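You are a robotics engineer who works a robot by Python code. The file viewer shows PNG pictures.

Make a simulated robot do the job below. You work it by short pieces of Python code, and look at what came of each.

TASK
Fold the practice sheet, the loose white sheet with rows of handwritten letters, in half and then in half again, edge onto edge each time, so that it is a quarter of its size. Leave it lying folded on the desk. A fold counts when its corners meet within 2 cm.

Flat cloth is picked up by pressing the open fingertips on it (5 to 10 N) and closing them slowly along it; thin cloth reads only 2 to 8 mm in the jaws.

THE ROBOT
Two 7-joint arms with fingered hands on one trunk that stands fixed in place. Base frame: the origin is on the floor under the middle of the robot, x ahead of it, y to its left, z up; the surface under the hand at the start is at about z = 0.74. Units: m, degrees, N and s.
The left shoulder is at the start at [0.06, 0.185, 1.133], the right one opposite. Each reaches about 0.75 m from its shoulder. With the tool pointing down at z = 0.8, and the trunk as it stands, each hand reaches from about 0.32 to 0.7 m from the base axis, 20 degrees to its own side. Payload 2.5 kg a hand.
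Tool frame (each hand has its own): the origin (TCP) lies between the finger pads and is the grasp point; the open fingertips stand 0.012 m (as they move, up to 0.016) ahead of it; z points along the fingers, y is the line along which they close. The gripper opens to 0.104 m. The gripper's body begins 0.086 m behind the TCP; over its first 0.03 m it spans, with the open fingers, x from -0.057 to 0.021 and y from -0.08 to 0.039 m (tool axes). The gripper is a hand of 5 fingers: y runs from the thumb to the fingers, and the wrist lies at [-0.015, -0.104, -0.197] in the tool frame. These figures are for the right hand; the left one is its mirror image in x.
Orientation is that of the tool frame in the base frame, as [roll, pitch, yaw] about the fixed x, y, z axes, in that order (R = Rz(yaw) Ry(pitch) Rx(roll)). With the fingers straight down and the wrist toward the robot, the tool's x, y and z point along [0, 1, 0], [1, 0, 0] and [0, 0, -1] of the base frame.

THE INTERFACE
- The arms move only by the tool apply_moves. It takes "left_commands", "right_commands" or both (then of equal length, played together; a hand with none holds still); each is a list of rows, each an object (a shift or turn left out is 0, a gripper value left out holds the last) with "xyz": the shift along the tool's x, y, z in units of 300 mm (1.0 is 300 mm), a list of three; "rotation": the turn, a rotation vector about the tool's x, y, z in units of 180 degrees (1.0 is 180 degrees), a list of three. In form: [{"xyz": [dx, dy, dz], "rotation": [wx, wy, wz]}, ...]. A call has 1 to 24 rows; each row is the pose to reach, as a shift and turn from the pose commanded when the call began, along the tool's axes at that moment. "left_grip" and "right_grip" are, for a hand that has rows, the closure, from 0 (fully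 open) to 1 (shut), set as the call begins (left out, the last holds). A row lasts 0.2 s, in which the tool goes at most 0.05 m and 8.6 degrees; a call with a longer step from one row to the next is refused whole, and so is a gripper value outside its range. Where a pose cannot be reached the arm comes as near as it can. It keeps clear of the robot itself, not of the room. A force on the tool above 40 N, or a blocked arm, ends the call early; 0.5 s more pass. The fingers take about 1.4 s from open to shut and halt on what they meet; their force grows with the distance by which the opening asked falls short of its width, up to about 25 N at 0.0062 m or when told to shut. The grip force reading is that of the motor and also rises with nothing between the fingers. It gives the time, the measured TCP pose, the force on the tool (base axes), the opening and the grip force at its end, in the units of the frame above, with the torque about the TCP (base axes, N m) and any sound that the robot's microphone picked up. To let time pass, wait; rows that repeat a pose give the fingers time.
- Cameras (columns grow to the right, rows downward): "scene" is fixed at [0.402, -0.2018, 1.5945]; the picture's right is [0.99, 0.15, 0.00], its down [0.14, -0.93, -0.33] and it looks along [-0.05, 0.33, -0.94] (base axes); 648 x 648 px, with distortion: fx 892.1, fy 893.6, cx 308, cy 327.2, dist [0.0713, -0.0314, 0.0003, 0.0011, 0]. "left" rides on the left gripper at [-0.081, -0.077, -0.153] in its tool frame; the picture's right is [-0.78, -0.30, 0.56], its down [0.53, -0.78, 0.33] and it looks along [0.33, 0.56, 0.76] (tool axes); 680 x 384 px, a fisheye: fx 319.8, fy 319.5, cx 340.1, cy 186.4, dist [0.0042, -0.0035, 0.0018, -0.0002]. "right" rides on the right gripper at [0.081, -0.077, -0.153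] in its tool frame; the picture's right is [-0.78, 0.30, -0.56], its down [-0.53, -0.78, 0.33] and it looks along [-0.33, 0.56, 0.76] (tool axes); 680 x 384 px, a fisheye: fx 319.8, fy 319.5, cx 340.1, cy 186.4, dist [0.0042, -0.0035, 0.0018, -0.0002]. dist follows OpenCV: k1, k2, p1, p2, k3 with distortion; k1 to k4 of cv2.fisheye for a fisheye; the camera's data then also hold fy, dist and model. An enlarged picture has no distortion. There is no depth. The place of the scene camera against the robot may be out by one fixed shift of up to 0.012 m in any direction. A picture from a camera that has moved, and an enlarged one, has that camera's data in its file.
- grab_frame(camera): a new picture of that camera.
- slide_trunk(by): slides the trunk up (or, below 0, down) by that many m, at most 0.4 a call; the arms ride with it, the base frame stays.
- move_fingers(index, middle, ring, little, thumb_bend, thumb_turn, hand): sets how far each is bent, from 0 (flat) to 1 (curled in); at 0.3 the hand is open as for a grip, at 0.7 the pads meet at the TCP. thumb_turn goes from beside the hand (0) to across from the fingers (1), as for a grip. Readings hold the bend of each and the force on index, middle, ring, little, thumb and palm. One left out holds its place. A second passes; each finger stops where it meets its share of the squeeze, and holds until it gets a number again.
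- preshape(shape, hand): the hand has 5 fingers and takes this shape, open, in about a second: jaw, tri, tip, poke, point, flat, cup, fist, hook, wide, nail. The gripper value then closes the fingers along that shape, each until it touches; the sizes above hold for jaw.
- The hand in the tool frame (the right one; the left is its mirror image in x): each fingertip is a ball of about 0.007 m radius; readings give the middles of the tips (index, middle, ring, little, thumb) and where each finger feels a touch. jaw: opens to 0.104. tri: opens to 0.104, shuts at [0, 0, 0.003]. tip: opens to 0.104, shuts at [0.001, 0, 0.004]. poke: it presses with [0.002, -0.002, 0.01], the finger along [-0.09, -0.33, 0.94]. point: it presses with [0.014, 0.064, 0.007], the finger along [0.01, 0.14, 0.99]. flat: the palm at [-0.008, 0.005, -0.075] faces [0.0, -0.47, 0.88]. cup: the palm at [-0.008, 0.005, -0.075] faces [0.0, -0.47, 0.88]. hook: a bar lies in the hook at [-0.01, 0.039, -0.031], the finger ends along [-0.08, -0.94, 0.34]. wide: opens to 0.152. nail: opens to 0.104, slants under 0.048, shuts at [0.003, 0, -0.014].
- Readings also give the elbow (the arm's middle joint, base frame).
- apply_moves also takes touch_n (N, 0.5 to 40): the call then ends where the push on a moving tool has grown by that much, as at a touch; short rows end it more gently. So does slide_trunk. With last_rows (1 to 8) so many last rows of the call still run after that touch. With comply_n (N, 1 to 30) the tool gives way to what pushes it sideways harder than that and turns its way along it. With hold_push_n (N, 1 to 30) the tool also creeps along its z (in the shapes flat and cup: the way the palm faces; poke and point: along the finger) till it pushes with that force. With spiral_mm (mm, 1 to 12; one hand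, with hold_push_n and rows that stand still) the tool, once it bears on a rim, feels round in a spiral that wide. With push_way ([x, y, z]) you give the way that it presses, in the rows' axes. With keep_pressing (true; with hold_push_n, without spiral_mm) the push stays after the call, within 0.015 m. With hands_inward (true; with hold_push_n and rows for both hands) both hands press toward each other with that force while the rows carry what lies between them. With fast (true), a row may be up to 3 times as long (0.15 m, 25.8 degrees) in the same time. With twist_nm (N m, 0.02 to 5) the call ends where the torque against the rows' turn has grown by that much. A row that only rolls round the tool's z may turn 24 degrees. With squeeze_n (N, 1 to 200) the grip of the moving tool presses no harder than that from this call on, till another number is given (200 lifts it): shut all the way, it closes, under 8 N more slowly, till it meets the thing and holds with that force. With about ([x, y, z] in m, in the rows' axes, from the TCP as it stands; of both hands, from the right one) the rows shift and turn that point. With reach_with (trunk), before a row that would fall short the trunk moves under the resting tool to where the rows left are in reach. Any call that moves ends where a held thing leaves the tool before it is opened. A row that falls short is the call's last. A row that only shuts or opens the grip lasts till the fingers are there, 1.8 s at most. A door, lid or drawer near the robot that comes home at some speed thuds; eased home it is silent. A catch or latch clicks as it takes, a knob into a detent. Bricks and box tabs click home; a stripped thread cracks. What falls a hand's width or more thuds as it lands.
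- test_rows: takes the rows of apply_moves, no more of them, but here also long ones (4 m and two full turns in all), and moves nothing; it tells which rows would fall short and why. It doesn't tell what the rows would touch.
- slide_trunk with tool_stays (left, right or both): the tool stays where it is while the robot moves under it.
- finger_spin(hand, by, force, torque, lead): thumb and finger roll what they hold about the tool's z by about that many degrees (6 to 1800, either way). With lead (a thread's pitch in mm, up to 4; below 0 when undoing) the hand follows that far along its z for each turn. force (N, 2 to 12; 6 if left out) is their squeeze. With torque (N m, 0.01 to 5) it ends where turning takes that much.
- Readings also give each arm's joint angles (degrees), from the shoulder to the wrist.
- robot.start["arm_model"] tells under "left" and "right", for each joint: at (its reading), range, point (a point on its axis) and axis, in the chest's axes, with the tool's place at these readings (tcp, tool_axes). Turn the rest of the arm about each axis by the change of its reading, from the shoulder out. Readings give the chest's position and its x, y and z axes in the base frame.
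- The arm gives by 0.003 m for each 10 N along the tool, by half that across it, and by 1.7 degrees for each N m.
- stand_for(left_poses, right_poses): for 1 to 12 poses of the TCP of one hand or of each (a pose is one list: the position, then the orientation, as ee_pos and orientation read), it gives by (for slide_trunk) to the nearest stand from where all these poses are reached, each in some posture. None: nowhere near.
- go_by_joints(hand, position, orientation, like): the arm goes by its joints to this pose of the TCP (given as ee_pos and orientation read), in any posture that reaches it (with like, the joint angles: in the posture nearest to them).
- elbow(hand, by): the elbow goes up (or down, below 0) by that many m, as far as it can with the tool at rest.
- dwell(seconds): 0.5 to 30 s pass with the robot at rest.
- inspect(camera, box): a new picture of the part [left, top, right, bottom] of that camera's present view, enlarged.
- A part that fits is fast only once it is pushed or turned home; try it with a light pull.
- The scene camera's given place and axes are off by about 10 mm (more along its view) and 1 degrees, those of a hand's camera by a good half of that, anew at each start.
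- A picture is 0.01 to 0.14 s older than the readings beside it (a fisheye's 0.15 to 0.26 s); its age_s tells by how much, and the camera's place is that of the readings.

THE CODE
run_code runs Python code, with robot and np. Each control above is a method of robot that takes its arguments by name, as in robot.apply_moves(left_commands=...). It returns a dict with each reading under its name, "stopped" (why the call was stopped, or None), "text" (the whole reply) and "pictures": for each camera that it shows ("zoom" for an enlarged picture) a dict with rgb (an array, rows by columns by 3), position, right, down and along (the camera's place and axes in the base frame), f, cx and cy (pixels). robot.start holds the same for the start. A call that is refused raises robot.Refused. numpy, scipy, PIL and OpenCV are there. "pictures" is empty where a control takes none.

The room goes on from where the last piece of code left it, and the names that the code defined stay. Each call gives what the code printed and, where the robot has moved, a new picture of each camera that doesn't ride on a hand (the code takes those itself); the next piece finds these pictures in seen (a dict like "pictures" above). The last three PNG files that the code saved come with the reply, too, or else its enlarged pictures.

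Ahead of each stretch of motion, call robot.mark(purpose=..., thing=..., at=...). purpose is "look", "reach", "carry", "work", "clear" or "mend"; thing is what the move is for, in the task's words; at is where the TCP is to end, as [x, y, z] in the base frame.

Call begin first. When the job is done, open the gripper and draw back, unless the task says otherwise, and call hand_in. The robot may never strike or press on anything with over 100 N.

Request:
begin()

```text
The code runs in /workdir/runs/start0.
clock: 0.0
left_ee_pos: [0.3571, 0.1914, 0.8798]
left_orientation: [-179.8, -0.1, 89.9]
left_wrist_force: [-0.6, -0.2, -0.4]
left_wrist_torque: [0.0, 0.02, -0.01]
left_width: 0.1037
left_grip_force: 0.1
left_shape: jaw
left_bend: [0.3, 0.3, 0.3, 0.3, 0.3, 0.97]
left_finger forces: [0.0, 0.0, 0.0, 0.0, 0.0, 0.1]
left_fingertips: [[-0.006, 0.0573, 0.0028], [0.0109, 0.0592, 0.0038], [0.0276, 0.0599, -0.0002], [0.043, 0.0571, -0.0187], [-0.0004, -0.0589, 0.0018]]
left_joint angles: [6.1, 32.5, -6.4, 144.3, 24.5, -105.1, 30.6]
left_elbow: [0.1048, 0.3291, 0.9057]
right_ee_pos: [0.4877, -0.2049, 0.9888]
right_orientation: [-179.9, 0.0, 89.9]
right_wrist_force: [0.4, -0.2, -0.5]
right_wrist_torque: [-0.01, -0.01, 0.01]
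right_width: 0.1036
right_grip_force: 0.0
right_shape: jaw
right_bend: [0.3, 0.3, 0.3, 0.3, 0.3, 0.97]
right_finger forces: [0.1, 0.0, 0.0, 0.0, 0.1, 0.0]
right_fingertips: [[0.0063, 0.0579, 0.0034], [-0.011, 0.059, 0.0045], [-0.0285, 0.0592, -0.0004], [-0.0422, 0.0566, -0.0191], [-0.0002, -0.059, 0.0017]]
right_joint angles: [61.0, 48.8, -39.7, 112.1, -127.6, 96.2, -137.4]
right_elbow: [0.232, -0.3774, 1.0528]
trunk travel left (down, up): [-0.688, 0.162]
chest position: [0.0031, 0.0007, 1.132]
chest axes: [[1.0, -0.0002, -0.003], [0.0002, 1.0, 0.0002], [0.003, -0.0002, 1.0]]
at 0 s; pictures: scene
```

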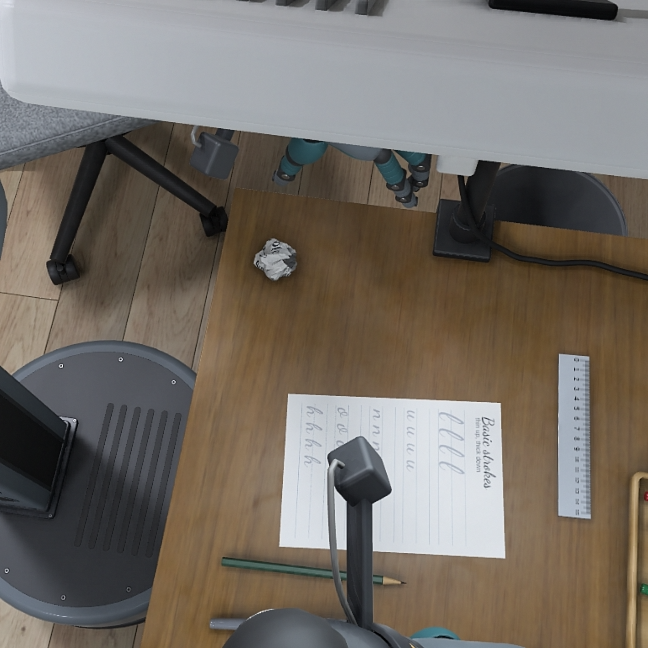

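```python
import numpy as np, cv2
from PIL import Image
print(robot.start.keys())
print(robot.start['pictures'].keys())
for k,v in robot.start['pictures']['scene'].items():
    if k!='rgb': print(k,v)
print(robot.start['arm_model'])
pics={}
for c in ['scene','left','right']:
    r=robot.grab_frame(camera=c)
    p=r['pictures'][c]; pics[c]=p
    print(c,{k:v for k,v in p.items() if k!='rgb'})
    im=Image.fromarray(p['rgb']); im=im.resize((im.width*2,im.height*2),Image.LANCZOS); im.save(f'{c}0.png')
```

```text
dict_keys(['stopped', 'text', 'clock', 'left_ee_pos', 'left_orientation', 'left_wrist_force', 'left_wrist_torque', 'left_width', 'left_grip_force', 'left_shape', 'left_bend', 'left_finger forces', 'left_fingertips', 'left_joint angles', 'left_elbow', 'right_ee_pos', 'right_orientation', 'right_wrist_force', 'right_wrist_torque', 'right_width', 'right_grip_force', 'right_shape', 'right_bend', 'right_finger forces', 'right_fingertips', 'right_joint angles', 'right_elbow', 'trunk travel left (down, up)', 'chest position', 'chest axes', 'pictures', 'arm_model'])
dict_keys(['scene', 'right', 'left'])
position [ 0.402  -0.2018  1.5945]
right [0.9881 0.1537 0.    ]
down [ 0.145  -0.9326 -0.3303]
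along [-0.0508  0.3264 -0.9439]
f 892.1
cx 308.0
cy 327.2
fy 893.6
dist [ 0.0713 -0.0314  0.0003  0.0011  0.    ]
model radial
age_s 0.048
{'left': {'at': [6.09, 32.46, -6.44, 144.31, 24.52, -105.07, 30.57], 'range': [[-66.0, 170.0], [-23.0, 147.0], [-147.0, 147.0], [2.0, 144.0], [-164.0, 164.0], [-115.0, 115.0], [-172.0, 172.0]], 'point': [[0.0565, 0.125, 0.0001], [0.0565, 0.1852, 0.0001], [0.064, 0.2287, -0.0678], [0.1013, 0.3282, -0.2254], [0.1598, 0.2929, -0.1765], [0.2474, 0.2077, -0.0534], [0.2806, 0.2077, -0.0973]], 'axis': [[0.0, -1.0, 0.0002], [0.994, 0.0, 0.1092], [-0.0921, -0.5366, 0.8388], [-0.0533, -0.8385, -0.5423], [-0.5052, 0.491, -0.7097], [-0.4059, -0.8609, -0.3067], [-0.604, 0.0008, 0.797]], 'slides': [False, False, False, False, False, False, False], 'tcp': [0.3524, 0.1926, -0.2504], 'tool_axes': [[0.0007, 1.0, -0.0005], [1.0, -0.0007, 0.0028], [0.0028, -0.0005, -1.0]]}, 'right': {'at': [61.0, 48.8, -39.7, 112.14, -127.57, 96.24, -137.36], 'range': [[-66.0, 170.0], [-23.0, 147.0], [-147.0, 147.0], [2.0, 144.0], [-164.0, 164.0], [-115.0, 115.0], [-172.0, 172.0]], 'point': [[0.0565, -0.1246, 0.0002], [0.0565, -0.1848, 0.0002], [0.1033, -0.2457, -0.0255], [0.2282, -0.3795, -0.0767], [0.287, -0.3353, -0.036], [0.3765, -0.2186, 0.0557], [0.4098, -0.2186, 0.012]], 'axis': [[0.0, -1.0, 0.0002], [-0.4821, -0.0002, -0.8761], [0.5771, -0.7525, -0.3174], [-0.1992, -0.5066, 0.8388], [0.5161, 0.6734, 0.5293], [-0.5388, 0.7356, -0.4106], [0.6058, -0.0004, -0.7956]], 'slides': [False, False, False, False, False, False, False], 'tcp': [0.4819, -0.2037, -0.141], 'tool_axes': [[0.0003, 1.0, -0.0003], [1.0, -0.0003, 0.005], [0.005, -0.0003, -1.0]]}}
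scene {'position': array([ 0.402 , -0.2018,  1.5945]), 'right': array([0.9881, 0.1537, 0.    ]), 'down': array([ 0.145 , -0.9326, -0.3303]), 'along': array([-0.0508,  0.3264, -0.9439]), 'f': 892.1, 'cx': 308.0, 'cy': 327.2, 'fy': 893.6, 'dist': array([ 0.0713, -0.0314,  0.0003,  0.0011,  0.    ]), 'model': 'radial', 'age_s': 0.048}
left {'position': array([0.2816, 0.1115, 1.0333]), 'right': array([-0.2982, -0.7764, -0.5553]), 'down': array([-0.7779,  0.5347, -0.33  ]), 'along': array([ 0.5532,  0.3335, -0.7633]), 'f': 319.8, 'cx': 340.1, 'cy': 186.4, 'fy': 319.5, 'dist': array([ 0.0042, -0.0035,  0.0018, -0.0002]), 'model': 'fisheye', 'age_s': 0.214}
right {'position': array([ 0.4122, -0.1225,  1.1409]), 'right': array([ 0.2967, -0.7766,  0.5557]), 'down': array([-0.7776, -0.5343, -0.3314]), 'along': array([ 0.5544, -0.3337, -0.7625]), 'f': 319.8, 'cx': 340.1, 'cy': 186.4, 'fy': 319.5, 'dist': array([ 0.0042, -0.0035,  0.0018, -0.0002]), 'model': 'fisheye', 'age_s': 0.182}
at 0 s; pictures: scene0.png, left0.png, right0.png
```

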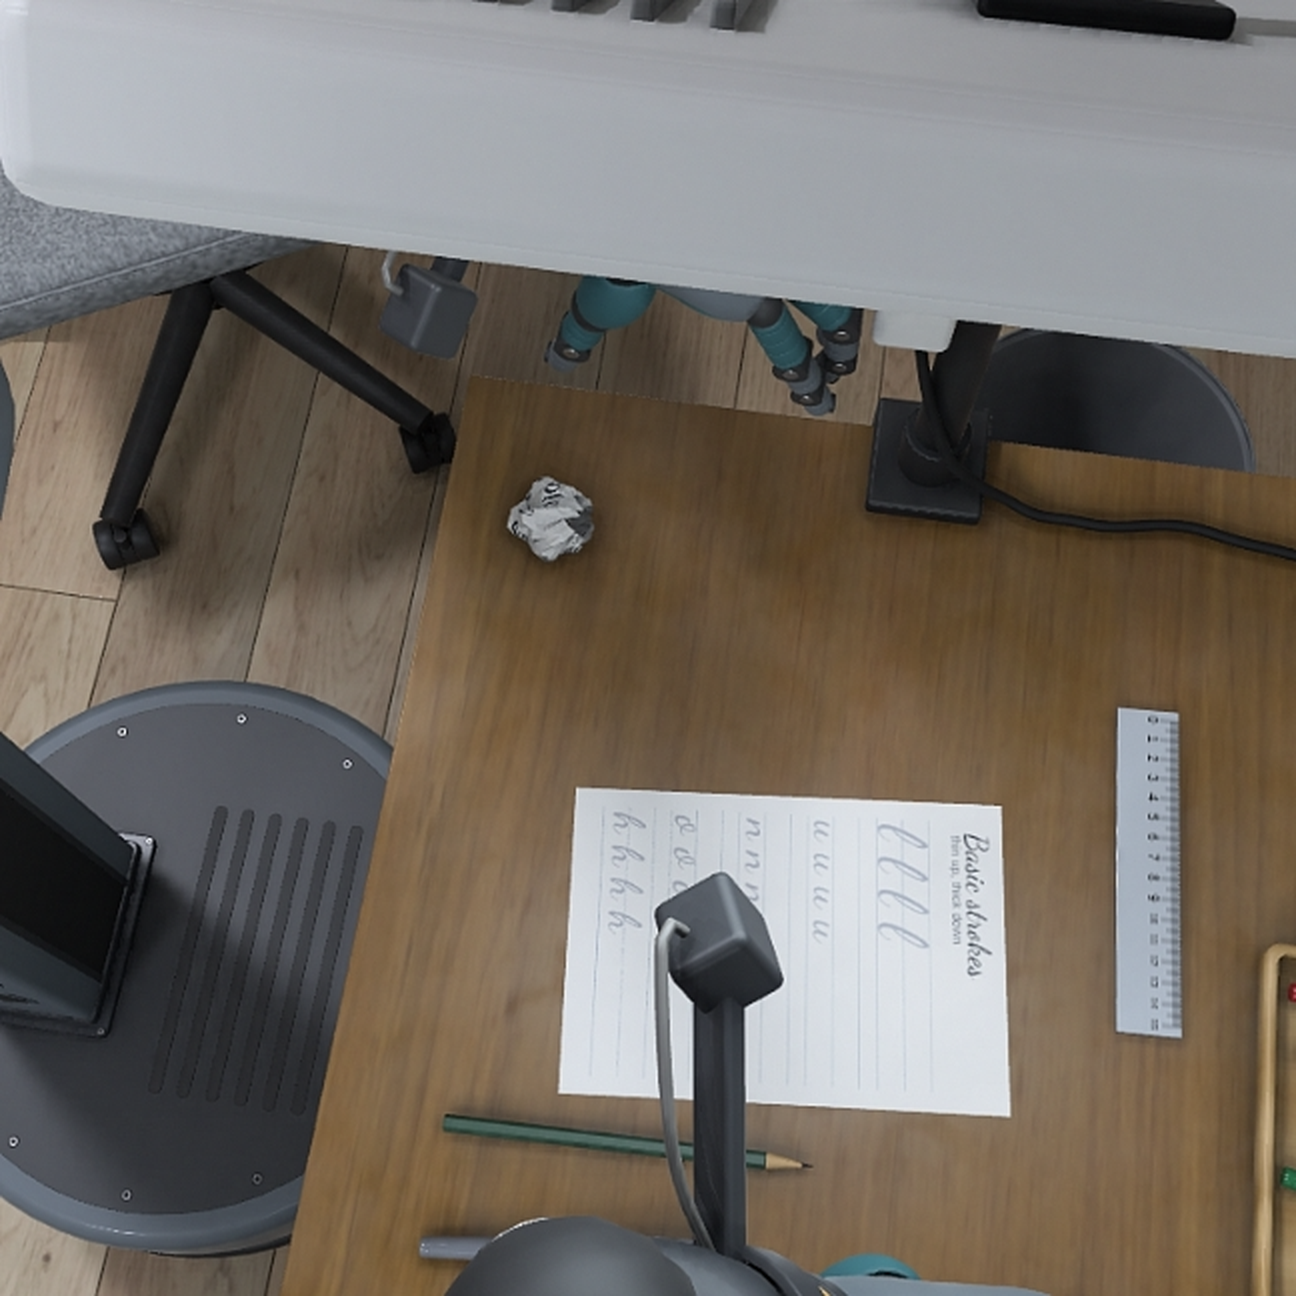

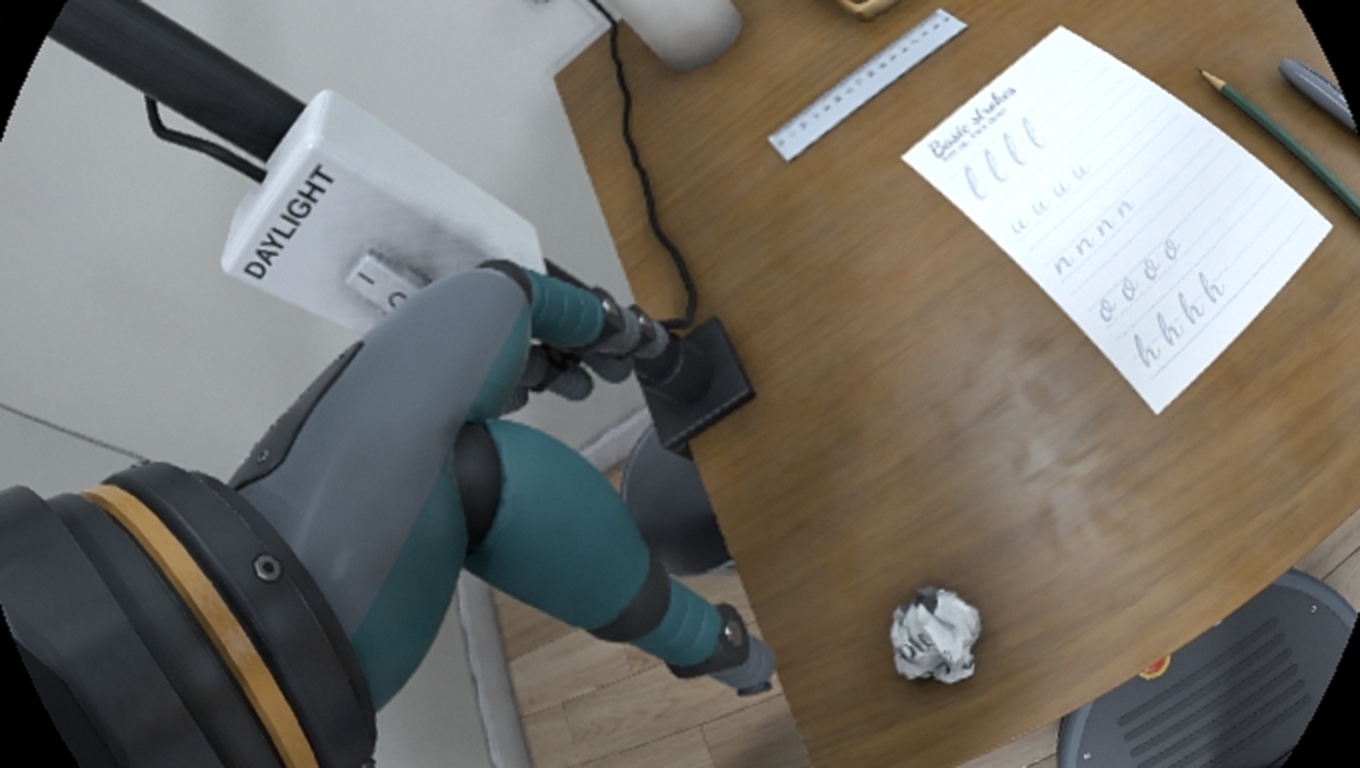

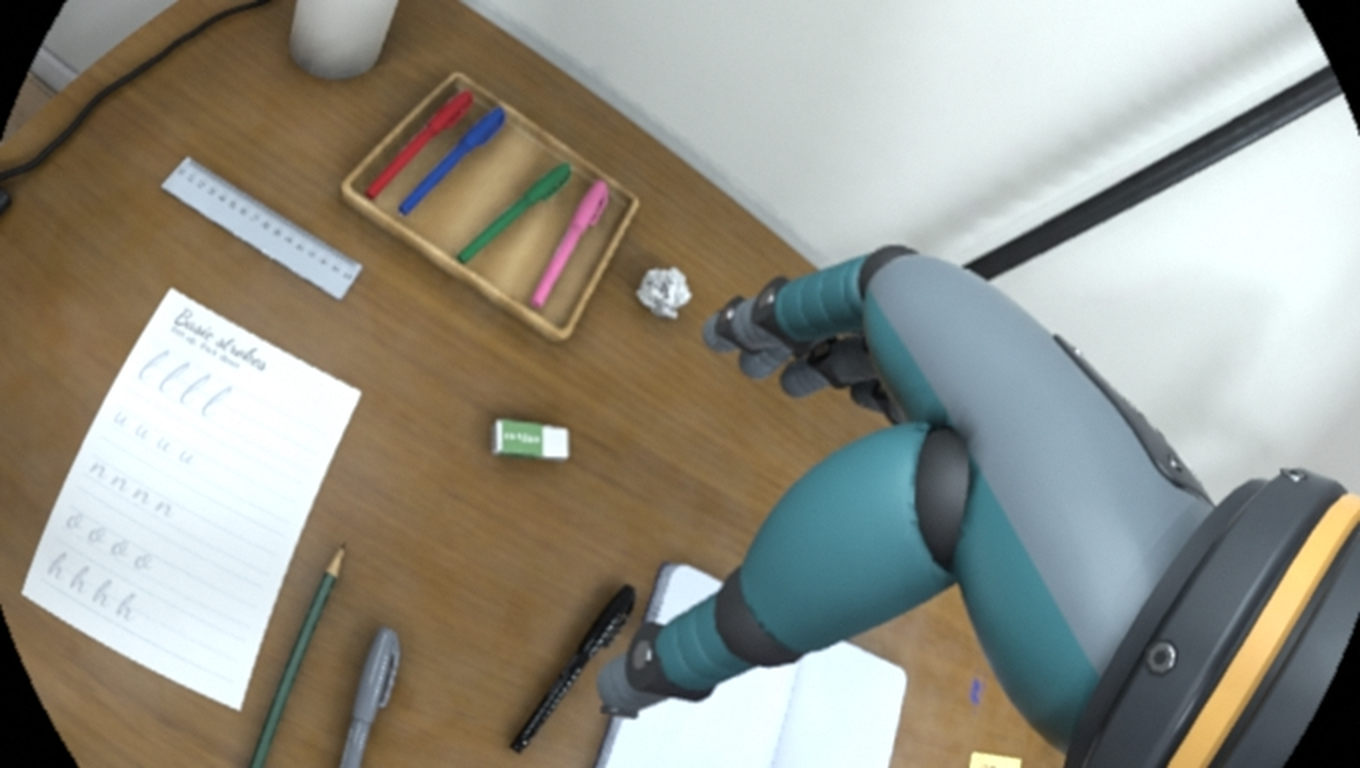

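```python
from scipy.spatial.transform import Rotation as Rot
def ray(p,uv):
    uv=np.array(uv,float).reshape(-1,1,2)
    K=np.array([[p['f'],0,p['cx']],[0,p.get('fy',p['f']),p['cy']],[0,0,1.]])
    m=p.get('model',None)
    if m=='fisheye':
        n=cv2.fisheye.undistortPoints(uv,K,np.array(p['dist'],float))
    elif m is not None and 'dist' in p:
        n=cv2.undistortPoints(uv,K,np.array(p['dist'],float))
    else:
        n=cv2.undistortPoints(uv,K,np.zeros(5))
    n=n.reshape(-1,2)
    d=n[:,0:1]*p['right']+n[:,1:2]*p['down']+p['along']
    return d/np.linalg.norm(d,axis=1,keepdims=True)
def onz(p,uv,z=0.74):
    d=ray(p,uv); o=np.array(p['position'])
    t=(z-o[2])/d[:,2]
    return o+t[:,None]*d
def proj(p,X):
    X=np.array(X,float).reshape(-1,3)-p['position']
    C=np.stack([X@p['right'],X@p['down'],X@p['along']],1)
    K=np.array([[p['f'],0,p['cx']],[0,p.get('fy',p['f']),p['cy']],[0,0,1.]])
    m=p.get('model',None)
    if m=='fisheye':
        r=np.hypot(C[:,0],C[:,1]); th=np.arctan2(r,C[:,2]); k=p['dist']
        td=th*(1+k[0]*th**2+k[1]*th**4+k[2]*th**6+k[3]*th**8)
        return np.stack([K[0,0]*td*C[:,0]/r+K[0,2],K[1,1]*td*C[:,1]/r+K[1,2]],1)
    d=np.array(p['dist'],float) if (m is not None and 'dist' in p) else np.zeros(5)
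    return cv2.projectPoints(C.reshape(-1,1,3),np.zeros(3),np.zeros(3),K,d)[0].reshape(-1,2)
def tri(obs):
    A=np.zeros((3,3));b=np.zeros(3)
    for p,uv in obs:
        d=ray(p,uv)[0];M=np.eye(3)-np.outer(d,d);A+=M;b+=M@p['position']
    X=np.linalg.solve(A,b)
    return X,[np.linalg.norm(np.cross(X-p['position'],ray(p,uv)[0])) for p,uv in obs]
np.set_printoptions(precision=4,suppress=True)
S=np.array([[577,788],[1001,806],[1010,1116],[559,1093]])/2-0.25
L=np.array([[1158,414],[902,157],[1061,26],[1333,227]])/2-0.25
Rr=np.array([[22,594],[171,288],[361,392],[240,710]])/2-0.25
for n,p,u in [('s',pics['scene'],S),('l',pics['left'],L),('r',pics['right'],Rr)]:
    P=onz(p,u);print(n,P,np.linalg.norm(P-np.roll(P,1,0),axis=1))
for i in range(4):
    print(tri([(pics['scene'],S[i]),(pics['left'],L[i]),(pics['right'],Rr[i])]))
print('desk',onz(pics['scene'],np.array([[471,377],[283,1290],[1290,474]])/2))
print('pencil',onz(pics['scene'],np.array([[445,1123],[811,1166]])/2,0.744))
print('ruler',onz(pics['scene'],np.array([[1118,708],[1179,713],[1182,1037],[1116,1032]])/2))
print('ball',onz(pics['scene'],np.array([[550,519]])/2,0.755))
print('lampbase',onz(pics['scene'],np.array([[866,510],[980,522],[880,400]])/2,0.745))
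print('pen',onz(pics['right'],np.array([[388,632],[350,765]])/2,0.746))
print('blackpen',onz(pics['right'],np.array([[630,590],[516,748]])/2,0.746))
print('eraser',onz(pics['right'],np.array([[530,440]])/2,0.746))
print('tray',onz(pics['right'],np.array([[345,188],[563,338],[637,203],[457,75]])/2,0.755))
print('cup',onz(pics['right'],np.array([[335,70]])/2,0.74))
print('book',onz(pics['right'],np.array([[665,563],[905,670],[600,760]])/2,0.745))
r=robot.inspect(camera='scene',box=[260,370,530,600])
```

```text
s [[ 0.3474  0.0219  0.74  ]
 [ 0.5545  0.0452  0.74  ]
 [ 0.5701 -0.1009  0.74  ]
 [ 0.3626 -0.1235  0.74  ]] [0.1463 0.2084 0.147  0.2087]
l [[ 0.3303  0.0345  0.74  ]
 [ 0.5323  0.0583  0.74  ]
 [ 0.5479 -0.0833  0.74  ]
 [ 0.3464 -0.1065  0.74  ]] [0.142  0.2034 0.1424 0.2028]
r [[ 0.3214  0.0282  0.74  ]
 [ 0.5325  0.0525  0.74  ]
 [ 0.5491 -0.0953  0.74  ]
 [ 0.3388 -0.1199  0.74  ]] [0.1491 0.2124 0.1487 0.2117]
(array([0.333 , 0.0288, 0.7327]), [np.float64(0.014643282180589792), np.float64(0.00390976427138382), np.float64(0.012938774119013776)])
(array([0.5481, 0.0555, 0.7211]), [np.float64(0.010862744674432764), np.float64(0.0006670251491287449), np.float64(0.011278572684680169)])
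(array([ 0.5665, -0.0965,  0.7172]), [np.float64(0.008143437192089991), np.float64(0.001958108540985764), np.float64(0.009532396434387587)])
(array([ 0.3495, -0.1199,  0.7264]), [np.float64(0.012702788955564787), np.float64(0.002662727338781293), np.float64(0.012934383628837424)])
desk [[ 0.2551  0.237   0.74  ]
 [ 0.2549 -0.2262  0.74  ]
 [ 0.687   0.2457  0.74  ]]
pencil [[ 0.3134 -0.1452  0.744 ]
 [ 0.482  -0.1379  0.744 ]]
ruler [[ 0.6079  0.1042  0.74  ]
 [ 0.6377  0.1063  0.74  ]
 [ 0.6464 -0.0526  0.74  ]
 [ 0.6162 -0.0552  0.74  ]]
ball [[0.3122 0.1557 0.755 ]]
lampbase [[0.4721 0.19   0.745 ]
 [0.5307 0.1922 0.745 ]
 [0.4724 0.2541 0.745 ]]
pen [[ 0.4247 -0.18    0.746 ]
 [ 0.3396 -0.1905  0.746 ]]
blackpen [[ 0.5209 -0.3186  0.746 ]
 [ 0.3901 -0.2821  0.746 ]]
eraser [[ 0.5816 -0.2093  0.746 ]]
tray [[ 0.6604 -0.0029  0.755 ]
 [ 0.6592 -0.1955  0.755 ]
 [ 0.8171 -0.1954  0.755 ]
 [ 0.817  -0.0013  0.755 ]]
cup [[0.758  0.0842 0.74  ]]
book [[ 0.5514 -0.3383  0.745 ]
 [ 0.558  -0.6327  0.745 ]
 [ 0.4012 -0.3415  0.745 ]]
at 0 s; pictures: 005_zoom.png
```

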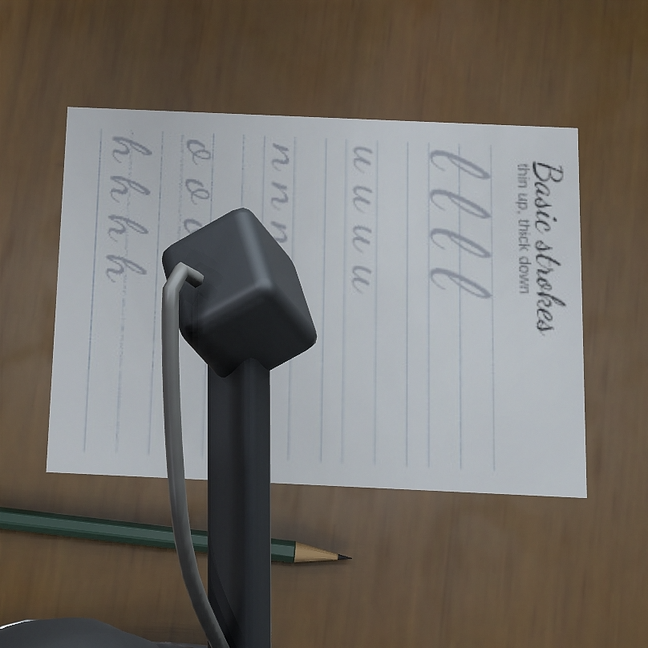

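```python
R0=np.array([[0,1,0],[1,0,0],[0,0,-1.]]).T
def ori(yaw,al,be=0):
    # yaw about base z, al: fingers lean forward (wrist back), be: lean sideways (about the forward axis)
    return Rot.from_euler('z',yaw,degrees=True).as_matrix()@Rot.from_euler('x',be,degrees=True).as_matrix()@Rot.from_euler('y',-al,degrees=True).as_matrix()@R0
def rpy(R): return Rot.from_matrix(R).as_euler('xyz',degrees=True)
def Rof(e): return Rot.from_euler('xyz',e,degrees=True).as_matrix()
st=robot.start
cmd={h:(np.array(st[h+'_ee_pos']),Rof(st[h+'_orientation'])) for h in ['left','right']}
def row(h,p,R,base=None):
    p0,Rc=base if base is not None else cmd[h]
    return {'xyz':list(map(float,Rc.T@(np.array(p)-p0)/0.3)),'rotation':list(map(float,Rot.from_matrix(Rc.T@R).as_rotvec()/np.pi))}
print(ori(0,45))
r=robot.test_rows(right_commands=[row('right',[0.3,-0.15,0.85],ori(30,30)),row('right',[0.215,-0.09,0.745],ori(50,55))])
print(r)
r=robot.stand_for(right_poses=[[0.215,-0.09,0.745]+list(rpy(ori(50,55)))])
print(r)
```

```text
[[ 0.      0.7071  0.7071]
 [ 1.      0.      0.    ]
 [ 0.      0.7071 -0.7071]]
{'stopped': None, 'text': 'right hand would fall short: row 1, 2 (row 1: joint 4 at its end (1 is at the shoulder); short by 0.113 m and 20.0 degrees; another posture of the arm reaches the last pose; with reach_with the robot looks for a place from which the rows are in reach)\nright fingertips at the last pose, as now bent (base frame): [[0.233, -0.058, 0.791], [0.246, -0.068, 0.791], [0.257, -0.081, 0.793], [0.258, -0.104, 0.803], [0.194, -0.114, 0.695]]', 'right hand would fall short': 'row 1, 2 (row 1: joint 4 at its end (1 is at the shoulder); short by 0.113 m and 20.0 degrees; another posture of the arm reaches the last pose; with reach_with the robot looks for a place from which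 the rows are in reach)', 'right fingertips at the last pose, as now bent (base frame)': [[0.233, -0.058, 0.791], [0.246, -0.068, 0.791], [0.257, -0.081, 0.793], [0.258, -0.104, 0.803], [0.194, -0.114, 0.695]], 'pictures': {}}
{'stopped': None, 'text': 'by: 0.0', 'by': 0.0, 'pictures': {}}
at 0 s; pictures: scene
```

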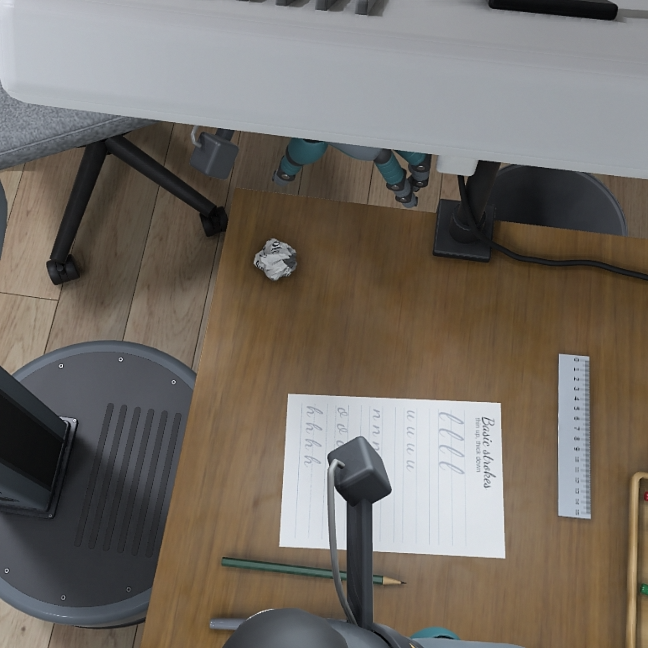

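```python
AM=robot.start['arm_model']
def fk(h,q,chest=np.array([0.0031,0.0007,1.132]),all_=False):
    m=AM[h];R=np.eye(3);t=np.zeros(3);pts=[]
    for i in range(7):
        a=np.array(m['axis'][i]);a=a/np.linalg.norm(a);p=np.array(m['point'][i])
        pts.append(R@p+t+chest)
        Ri=Rot.from_rotvec(a*np.radians(q[i]-m['at'][i])).as_matrix()
        t=R@(p-Ri@p)+t;R=R@Ri
    P=R@np.array(m['tcp'])+t+chest;RT=R@np.array(m['tool_axes']).T
    return (P,RT,np.array(pts)) if all_ else (P,RT)
from scipy.optimize import least_squares
def ik(h,p,R,q0,dz=0,w=0.0003):
    rg=np.array(AM[h]['range']);ch=np.array([0.0031,0.0007,1.132+dz])
    q0=np.clip(q0,rg[:,0]+.01,rg[:,1]-.01)
    def f(q):
        P,RT=fk(h,q,ch)
        return np.r_[(P-p)*10,Rot.from_matrix(RT@R.T).as_rotvec()*2,(q-q0)*w]
    s=least_squares(f,q0,bounds=(rg[:,0],rg[:,1]),max_nfev=40)
    P,RT,pts=fk(h,s.x,ch,True)
    return s.x,np.linalg.norm(P-p),np.degrees(np.linalg.norm(Rot.from_matrix(RT@R.T).as_rotvec())),pts
qR=np.array(st['right_joint angles']);qL=np.array(st['left_joint angles'])
print(fk('right',qR,all_=True));print(fk('left',qL,all_=True))
import time
t0=time.time()
for yaw in [0,20,40,60,80]:
    s=''
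    for al in [0,20,35,50,65,80]:
        for y in [-0.09]:
            try: b=robot.stand_for(right_poses=[[0.215,y,0.745]+list(rpy(ori(yaw,al)))])['by']
            except Exception as e: b=str(e)[:20]
            s+=f' al{al}:{b}'
    print(yaw,s)
print(time.time()-t0)
print(onz(pics['scene'],[[70,420],[55,515]],0.08))
```

```text
(array([ 0.4852, -0.2031,  0.991 ]), array([[ 0.0003,  1.    ,  0.0055],
       [ 1.    , -0.0003, -0.0005],
       [-0.0005,  0.0055, -1.    ]]), array([[ 0.0596, -0.1239,  1.1322],
       [ 0.0596, -0.1841,  1.1322],
       [ 0.1064, -0.245 ,  1.1065],
       [ 0.2313, -0.3788,  1.0553],
       [ 0.2901, -0.3346,  1.096 ],
       [ 0.3797, -0.218 ,  1.1877],
       [ 0.4131, -0.218 ,  1.144 ]]))
(array([0.3556, 0.1938, 0.8817]), array([[-0.0009,  1.    ,  0.0029],
       [ 1.    ,  0.0009,  0.0002],
       [ 0.0002,  0.0029, -1.    ]]), array([[0.0596, 0.1257, 1.1321],
       [0.0596, 0.1859, 1.1321],
       [0.0671, 0.2294, 1.0642],
       [0.1044, 0.3291, 0.9067],
       [0.1629, 0.2938, 0.9556],
       [0.2506, 0.2086, 1.0787],
       [0.2838, 0.2087, 1.0348]]))
0  al0:0.0 al20:0.0 al35:0.0 al50:0.0 al65:0.0 al80:-0.1
20  al0:0.0 al20:0.0 al35:0.0 al50:0.0 al65:0.0 al80:-0.1
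40  al0:0.0 al20:0.0 al35:0.0 al50:0.0 al65:0.0 al80:-0.1
60  al0:0.0 al20:0.0 al35:0.0 al50:0.0 al65:0.0 al80:-0.1
80  al0:0.0 al20:0.0 al35:0.0 al50:0.0 al65:-0.1 al80:-0.1
3.6156554222106934
[[-0.0598  0.0913  0.08  ]
 [-0.0448 -0.0692  0.08  ]]
at 0 s; pictures: scene
```

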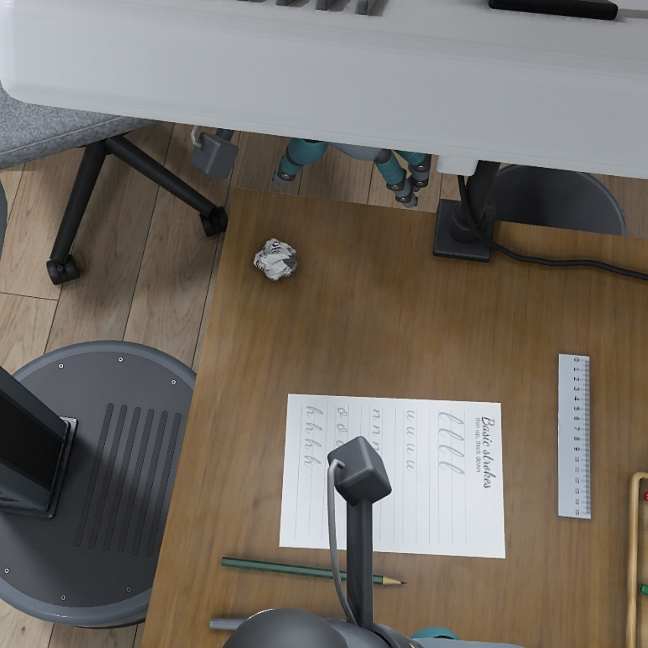

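```python
def ik_all(h,p,R,dz=0,n=24):
    # analytic-ish sweep over the elbow's swivel, spherical wrist
    rg=np.array(AM[h]['range']);out=[]
    rng=np.random.default_rng(0)
    for k in range(n):
        q0=rg[:,0]+(rg[:,1]-rg[:,0])*rng.uniform(0.1,0.9,7)
        q,e,ea,pts=ik(h,np.array(p),R,q0,dz,w=1e-5)
        if e<0.002 and ea<1: out.append((q,pts[3],np.min(np.r_[q-rg[:,0],rg[:,1]-q])))
    return out
for h,sg,y in [('right',1,-0.04),('left',-1,0.0),('left',-1,0.03)]:
  for yaw in [0,15,30]:
    s=''
    for al in [35,50,65]:
        b=robot.stand_for(**{h+'_poses':[[0.215,y,0.745]+list(rpy(ori(sg*yaw,al)))]})['by']
        s+=f' al{al}:{b}'
    print(h,y,yaw,s)
for h,p,R in [('right',[0.215,-0.04,0.745],ori(0,50)),('left',[0.215,0.0,0.745],ori(0,50)),('right',[0.42,-0.04,0.77],ori(0,-40)),('left',[0.42,0.0,0.77],ori(0,-40))]:
    print(h,p)
    for q,el,m in sorted(ik_all(h,p,R),key=lambda a:-a[2])[:6]: print('  ',np.round(q),np.round(el,2),round(m))
```

```text
right -0.04 0  al35:0.0 al50:0.0 al65:-0.1
right -0.04 15  al35:0.0 al50:0.0 al65:0.0
right -0.04 30  al35:0.0 al50:0.0 al65:0.0
left 0.0 0  al35:0.0 al50:-0.1 al65:None
left 0.0 15  al35:0.0 al50:0.0 al65:0.0
left 0.0 30  al35:0.0 al50:0.0 al65:0.0
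left 0.03 0  al35:0.0 al50:0.0 al65:-0.1
left 0.03 15  al35:0.0 al50:0.0 al65:0.0
left 0.03 30  al35:0.0 al50:0.0 al65:0.0
right [0.215, -0.04, 0.745]
   [-22.  26. -75. 100.  74.  82. -70.] [-0.03 -0.29  0.9 ] 33
   [ -51.    7.  -36.  100. -143.  -53.  131.] [-0.14 -0.21  0.95] 15
   [ -51.    6.  -35.  100. -145.  -52.  133.] [-0.14 -0.2   0.95] 15
   [  -1.   27. -102.  100.   90.  101.  -73.] [ 0.05 -0.29  0.88] 14
   [-53.   3. -31. 100.  29.  50. -43.] [-0.15 -0.19  0.96] 13
   [   1.   26. -105.  100.  -88. -103.  107.] [ 0.06 -0.29  0.88] 12
left [0.215, 0.0, 0.745]
   [-20.  18. -78.  94.  74.  82. -73.] [-0.03  0.25  0.88] 33
   [ -14.   19.  -85.   94. -100.  -88.  105.] [-0.    0.26  0.88] 27
   [ -47.    3.  -42.   94. -141.  -56.  125.] [-0.13  0.19  0.94] 19
   [ -7.  19. -95.  94.  86.  96. -76.] [0.03 0.26 0.87] 19
   [ -48.    2.  -40.   94. -144.  -55.  127.] [-0.13  0.18  0.94] 18
   [ -4.  19. -99.  94. -91. -99. 104.] [0.04 0.25 0.87] 16
right [0.42, -0.04, 0.77]
   [  81.   16. -108.   71.  -89.   69. -124.] [ 0.32 -0.24  1.09] 39
   [  69.   18.  -87.   71. -106.   82. -126.] [ 0.31 -0.25  1.04] 33
   [  67.   18.  -85.   71. -107.   83. -126.] [ 0.3  -0.25  1.03] 32
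   [ 62.  17. -76.  71.  65. -88.  52.] [ 0.3  -0.24  1.01] 27
   [  58.   16.  -69.   71. -120.   92. -130.] [ 0.29 -0.24  1.  ] 23
   [ 58.  15. -68.  71.  59. -92.  50.] [ 0.29 -0.24  1.  ] 23
left [0.42, 0.0, 0.77]
   [  72.   10.  -92.   65. -102.   79. -123.] [0.32 0.21 1.05] 33
   [  72.   10.  -93.   65. -101.   79. -123.] [0.32 0.21 1.05] 33
   [  77.    9. -103.   65.  -93.   73. -123.] [0.32 0.21 1.07] 32
   [ 65.  10. -81.  65.  69. -86.  55.] [0.31 0.21 1.02] 29
   [  88.    4. -124.   65.  107.  -61.   56.] [0.33 0.19 1.11] 23
   [ 58.   7. -67.  65.  56. -93.  51.] [0.29 0.2  1.  ] 22
at 0 s; pictures: scene
```

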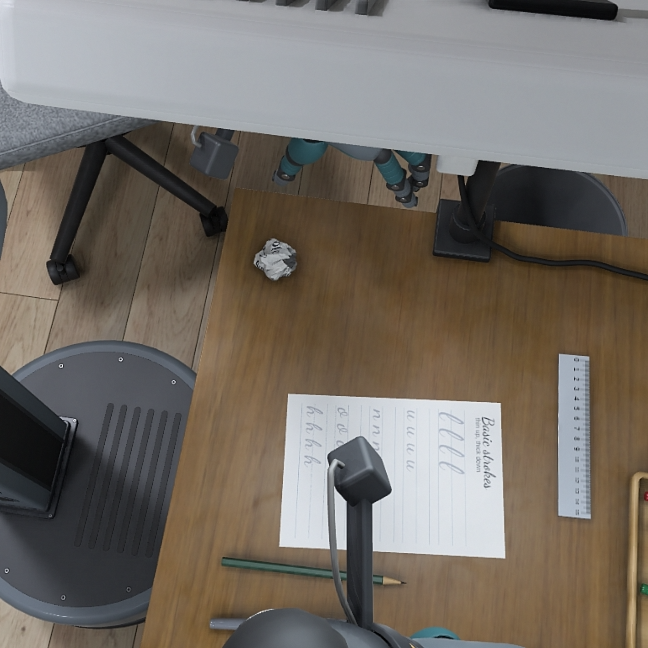

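```python
robot.mark(purpose='reach',thing='practice sheet',at=[0.53,-0.18,0.74])
r=robot.preshape(shape='flat',hand='right')
print(r['text'])
last=r
def grab(c,name=None,scale=2):
    p=robot.grab_frame(camera=c)['pictures'][c]
    if name:
        im=Image.fromarray(p['rgb']); im.resize((im.width*scale,im.height*scale),Image.LANCZOS).save(name)
    return p
p=grab('right','r.png')
pics['right_flat']=p
tips=np.array(r['right_fingertips']);P=np.array(r['right_ee_pos']);R=Rof(r['right_orientation'])
print(proj(p,P+tips@R.T)*2)
for h in ['left','right']:
    tips=np.array(st[h+'_fingertips']);P=np.array(st[h+'_ee_pos']);R=Rof(st[h+'_orientation'])
    print(h,proj(pics[h],P+tips@R.T)*2, proj(pics['scene'],P+tips@R.T)*2)
```

```text
clock: 0.9
left_ee_pos: [0.3571, 0.1911, 0.8795]
left_orientation: [-179.8, -0.1, 90.0]
left_wrist_force: [-0.7, -0.1, 0.0]
left_wrist_torque: [0.04, 0.01, 0.0]
left_width: 0.1037
left_grip_force: 0.1
left_shape: jaw
left_bend: [0.3, 0.3, 0.3, 0.3, 0.3, 0.97]
left_finger forces: [0.1, 0.2, 0.0, 0.1, 0.1, 0.0]
left_fingertips: [[-0.006, 0.0573, 0.0028], [0.0109, 0.0592, 0.0038], [0.0276, 0.0599, -0.0002], [0.043, 0.0571, -0.0187], [-0.0004, -0.0589, 0.0018]]
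left_joint angles: [6.2, 32.4, -6.6, 144.2, 24.4, -105.1, 30.6]
left_elbow: [0.1048, 0.3291, 0.9057]
right_ee_pos: [0.488, -0.2046, 0.9889]
right_orientation: [-179.9, 0.0, 89.9]
right_wrist_force: [-0.9, -0.2, -0.9]
right_wrist_torque: [0.01, 0.01, -0.02]
right_width: 0.0
right_grip_force: 0.1
right_shape: flat
right_bend: [0.0, 0.01, 0.03, 0.04, 0.33, 0.11]
right_finger forces: [0.1, 0.0, 0.1, 0.0, 0.0, 0.0]
right_fingertips: [[0.012, 0.0955, -0.022], [-0.0117, 0.1042, -0.0184], [-0.0321, 0.0952, -0.021], [-0.0525, 0.0724, -0.0327], [0.0474, 0.0524, -0.0451]]
right_joint angles: [61.1, 48.7, -39.8, 112.0, -127.6, 96.3, -137.4]
right_elbow: [0.2327, -0.3782, 1.0532]
trunk travel left (down, up): [-0.688, 0.162]
chest position: [0.0031, 0.0007, 1.132]
chest axes: [[1.0, 0.0001, -0.0031], [-0.0001, 1.0, 0.0002], [0.0031, -0.0002, 1.0]]
[[773.9342 222.6175]
 [817.9504 251.7175]
 [856.3555 297.0799]
 [909.0877 362.0517]
 [700.7813 199.8331]]
left [[650.8863 337.0919]
 [614.654  360.5821]
 [572.9935 380.3035]
 [508.0057 392.6222]
 [753.987  680.4471]] [[775.7712 381.9657]
 [784.5509 350.4254]
 [791.607  313.7521]
 [793.7828 261.371 ]
 [522.9053 333.8893]]
right [[716.1867 339.2931]
 [752.1154 365.2401]
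 [796.4457 386.4484]
 [858.8795 395.9439]
 [617.5432 685.5893]] [[1069.4989 1353.1126]
 [1068.8144 1413.5491]
 [1069.8468 1477.4036]
 [1073.436  1534.0941]
 [ 697.9328 1310.0031]]
at 1 s; pictures: scene, r.png
```

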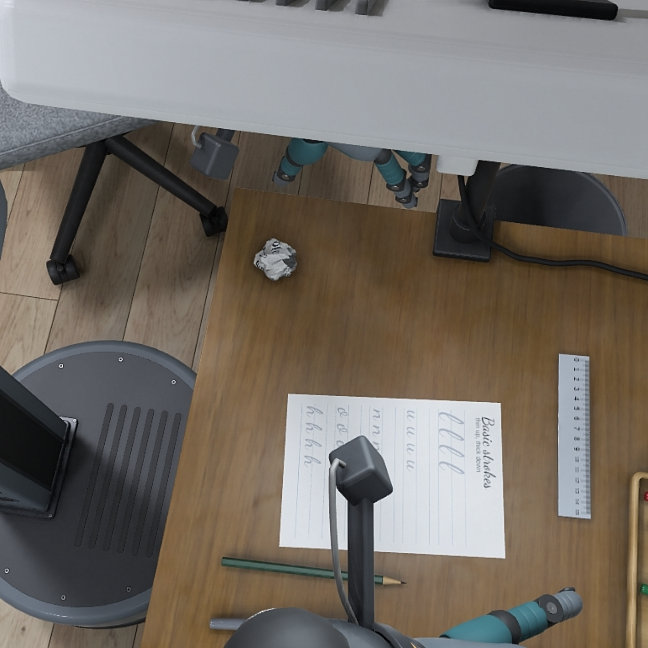

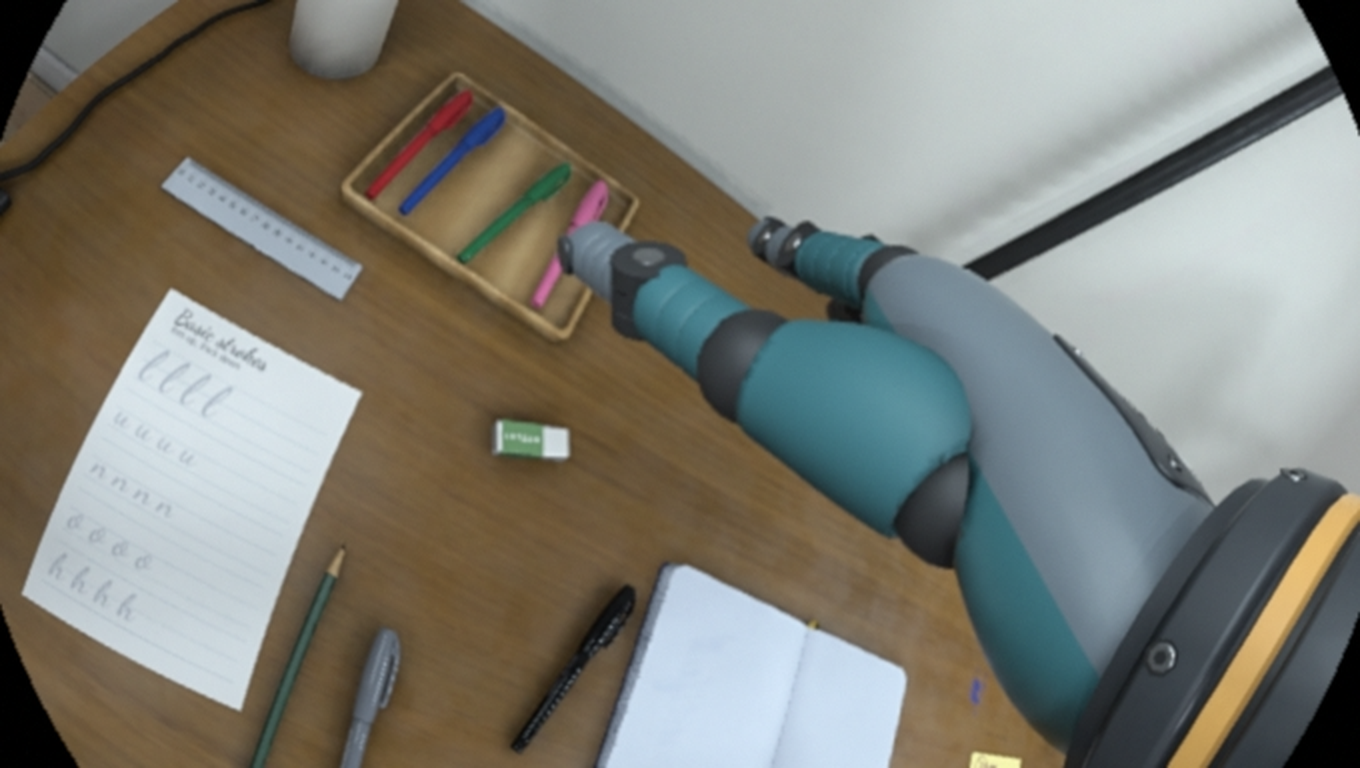

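```python
Z={'xyz':[0,0,0],'rotation':[0,0,0]}
r=robot.test_rows(right_commands=[Z],left_commands=[Z]);print(r['text'])
g=robot.grab_frame(camera='scene');print(g['text'],g.keys())
tr=np.array(r['right fingertips at the last pose, as now bent (base frame)'])
tl=np.array(r['left fingertips at the last pose, as now bent (base frame)'])
print((tr-cmd['right'][0])@cmd['right'][1])
print(proj(pics['right_flat'],tr)*2);print(proj(pics['scene'],tr))
a=robot.inspect(camera='scene',box=[260,90,440,270])['pictures']['zoom']
print({k:v for k,v in a.items() if k!='rgb'})
im=a['rgb'].copy()
for u in proj(a,tl): cv2.circle(im,tuple(np.int32(np.round(u))),3,(255,0,0),-1)
Image.fromarray(im).save('a.png');print(proj(a,tl));zA=a
a=robot.inspect(camera='scene',box=[480,520,608,648])['pictures']['zoom']
im=a['rgb'].copy()
for u in proj(a,tr): cv2.circle(im,tuple(np.int32(np.round(u))),3,(255,0,0),-1)
Image.fromarray(im).save('b.png');print(proj(a,tr));zB=a
a=robot.inspect(camera='left',box=[480,110,680,230])['pictures']['zoom']
Image.fromarray(a['rgb']).save('c.png')
```

```text
every row is in reach
left fingertips at the last pose, as now bent (base frame): [[0.415, 0.186, 0.877], [0.416, 0.203, 0.876], [0.417, 0.22, 0.88], [0.414, 0.235, 0.899], [0.298, 0.192, 0.879]]
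right fingertips at the last pose, as now bent (base frame): [[0.582, -0.192, 1.011], [0.592, -0.215, 1.007], [0.582, -0.236, 1.01], [0.56, -0.258, 1.022], [0.539, -0.156, 1.034]]
taken dict_keys(['stopped', 'text', 'taken', 'pictures'])
[[ 0.0131  0.0942 -0.0224]
 [-0.0099  0.1043 -0.0184]
 [-0.0309  0.0943 -0.0214]
 [-0.053   0.0723 -0.0333]
 [ 0.049   0.0511 -0.0453]]
[[771.9466 223.666 ]
 [814.8977 249.8449]
 [854.9734 297.6489]
 [911.4324 363.5053]
 [695.577  200.2238]]
[[606.9917 677.106 ]
 [620.8547 721.6232]
 [604.1767 758.3426]
 [569.9092 797.0457]
 [547.4311 600.3693]]
{'position': array([ 0.402 , -0.2018,  1.5945]), 'right': array([0.9881, 0.1537, 0.    ]), 'down': array([ 0.145 , -0.9326, -0.3303]), 'along': array([-0.0508,  0.3264, -0.9439]), 'f': 3216.7, 'cx': 172.9, 'cy': 851.7, 'age_s': 0.049}
[[463.0648 359.9347]
 [475.0634 302.7448]
 [488.6988 236.3893]
 [491.1413 143.0661]
 [  5.0036 271.2795]]
[[ 633.1767  783.8781]
 [ 698.552  1002.1947]
 [ 613.0281 1183.5834]
 [ 440.1017 1375.2315]
 [ 340.808   406.3574]]
at 1 s; pictures: scene, a.png, b.png, c.png
```

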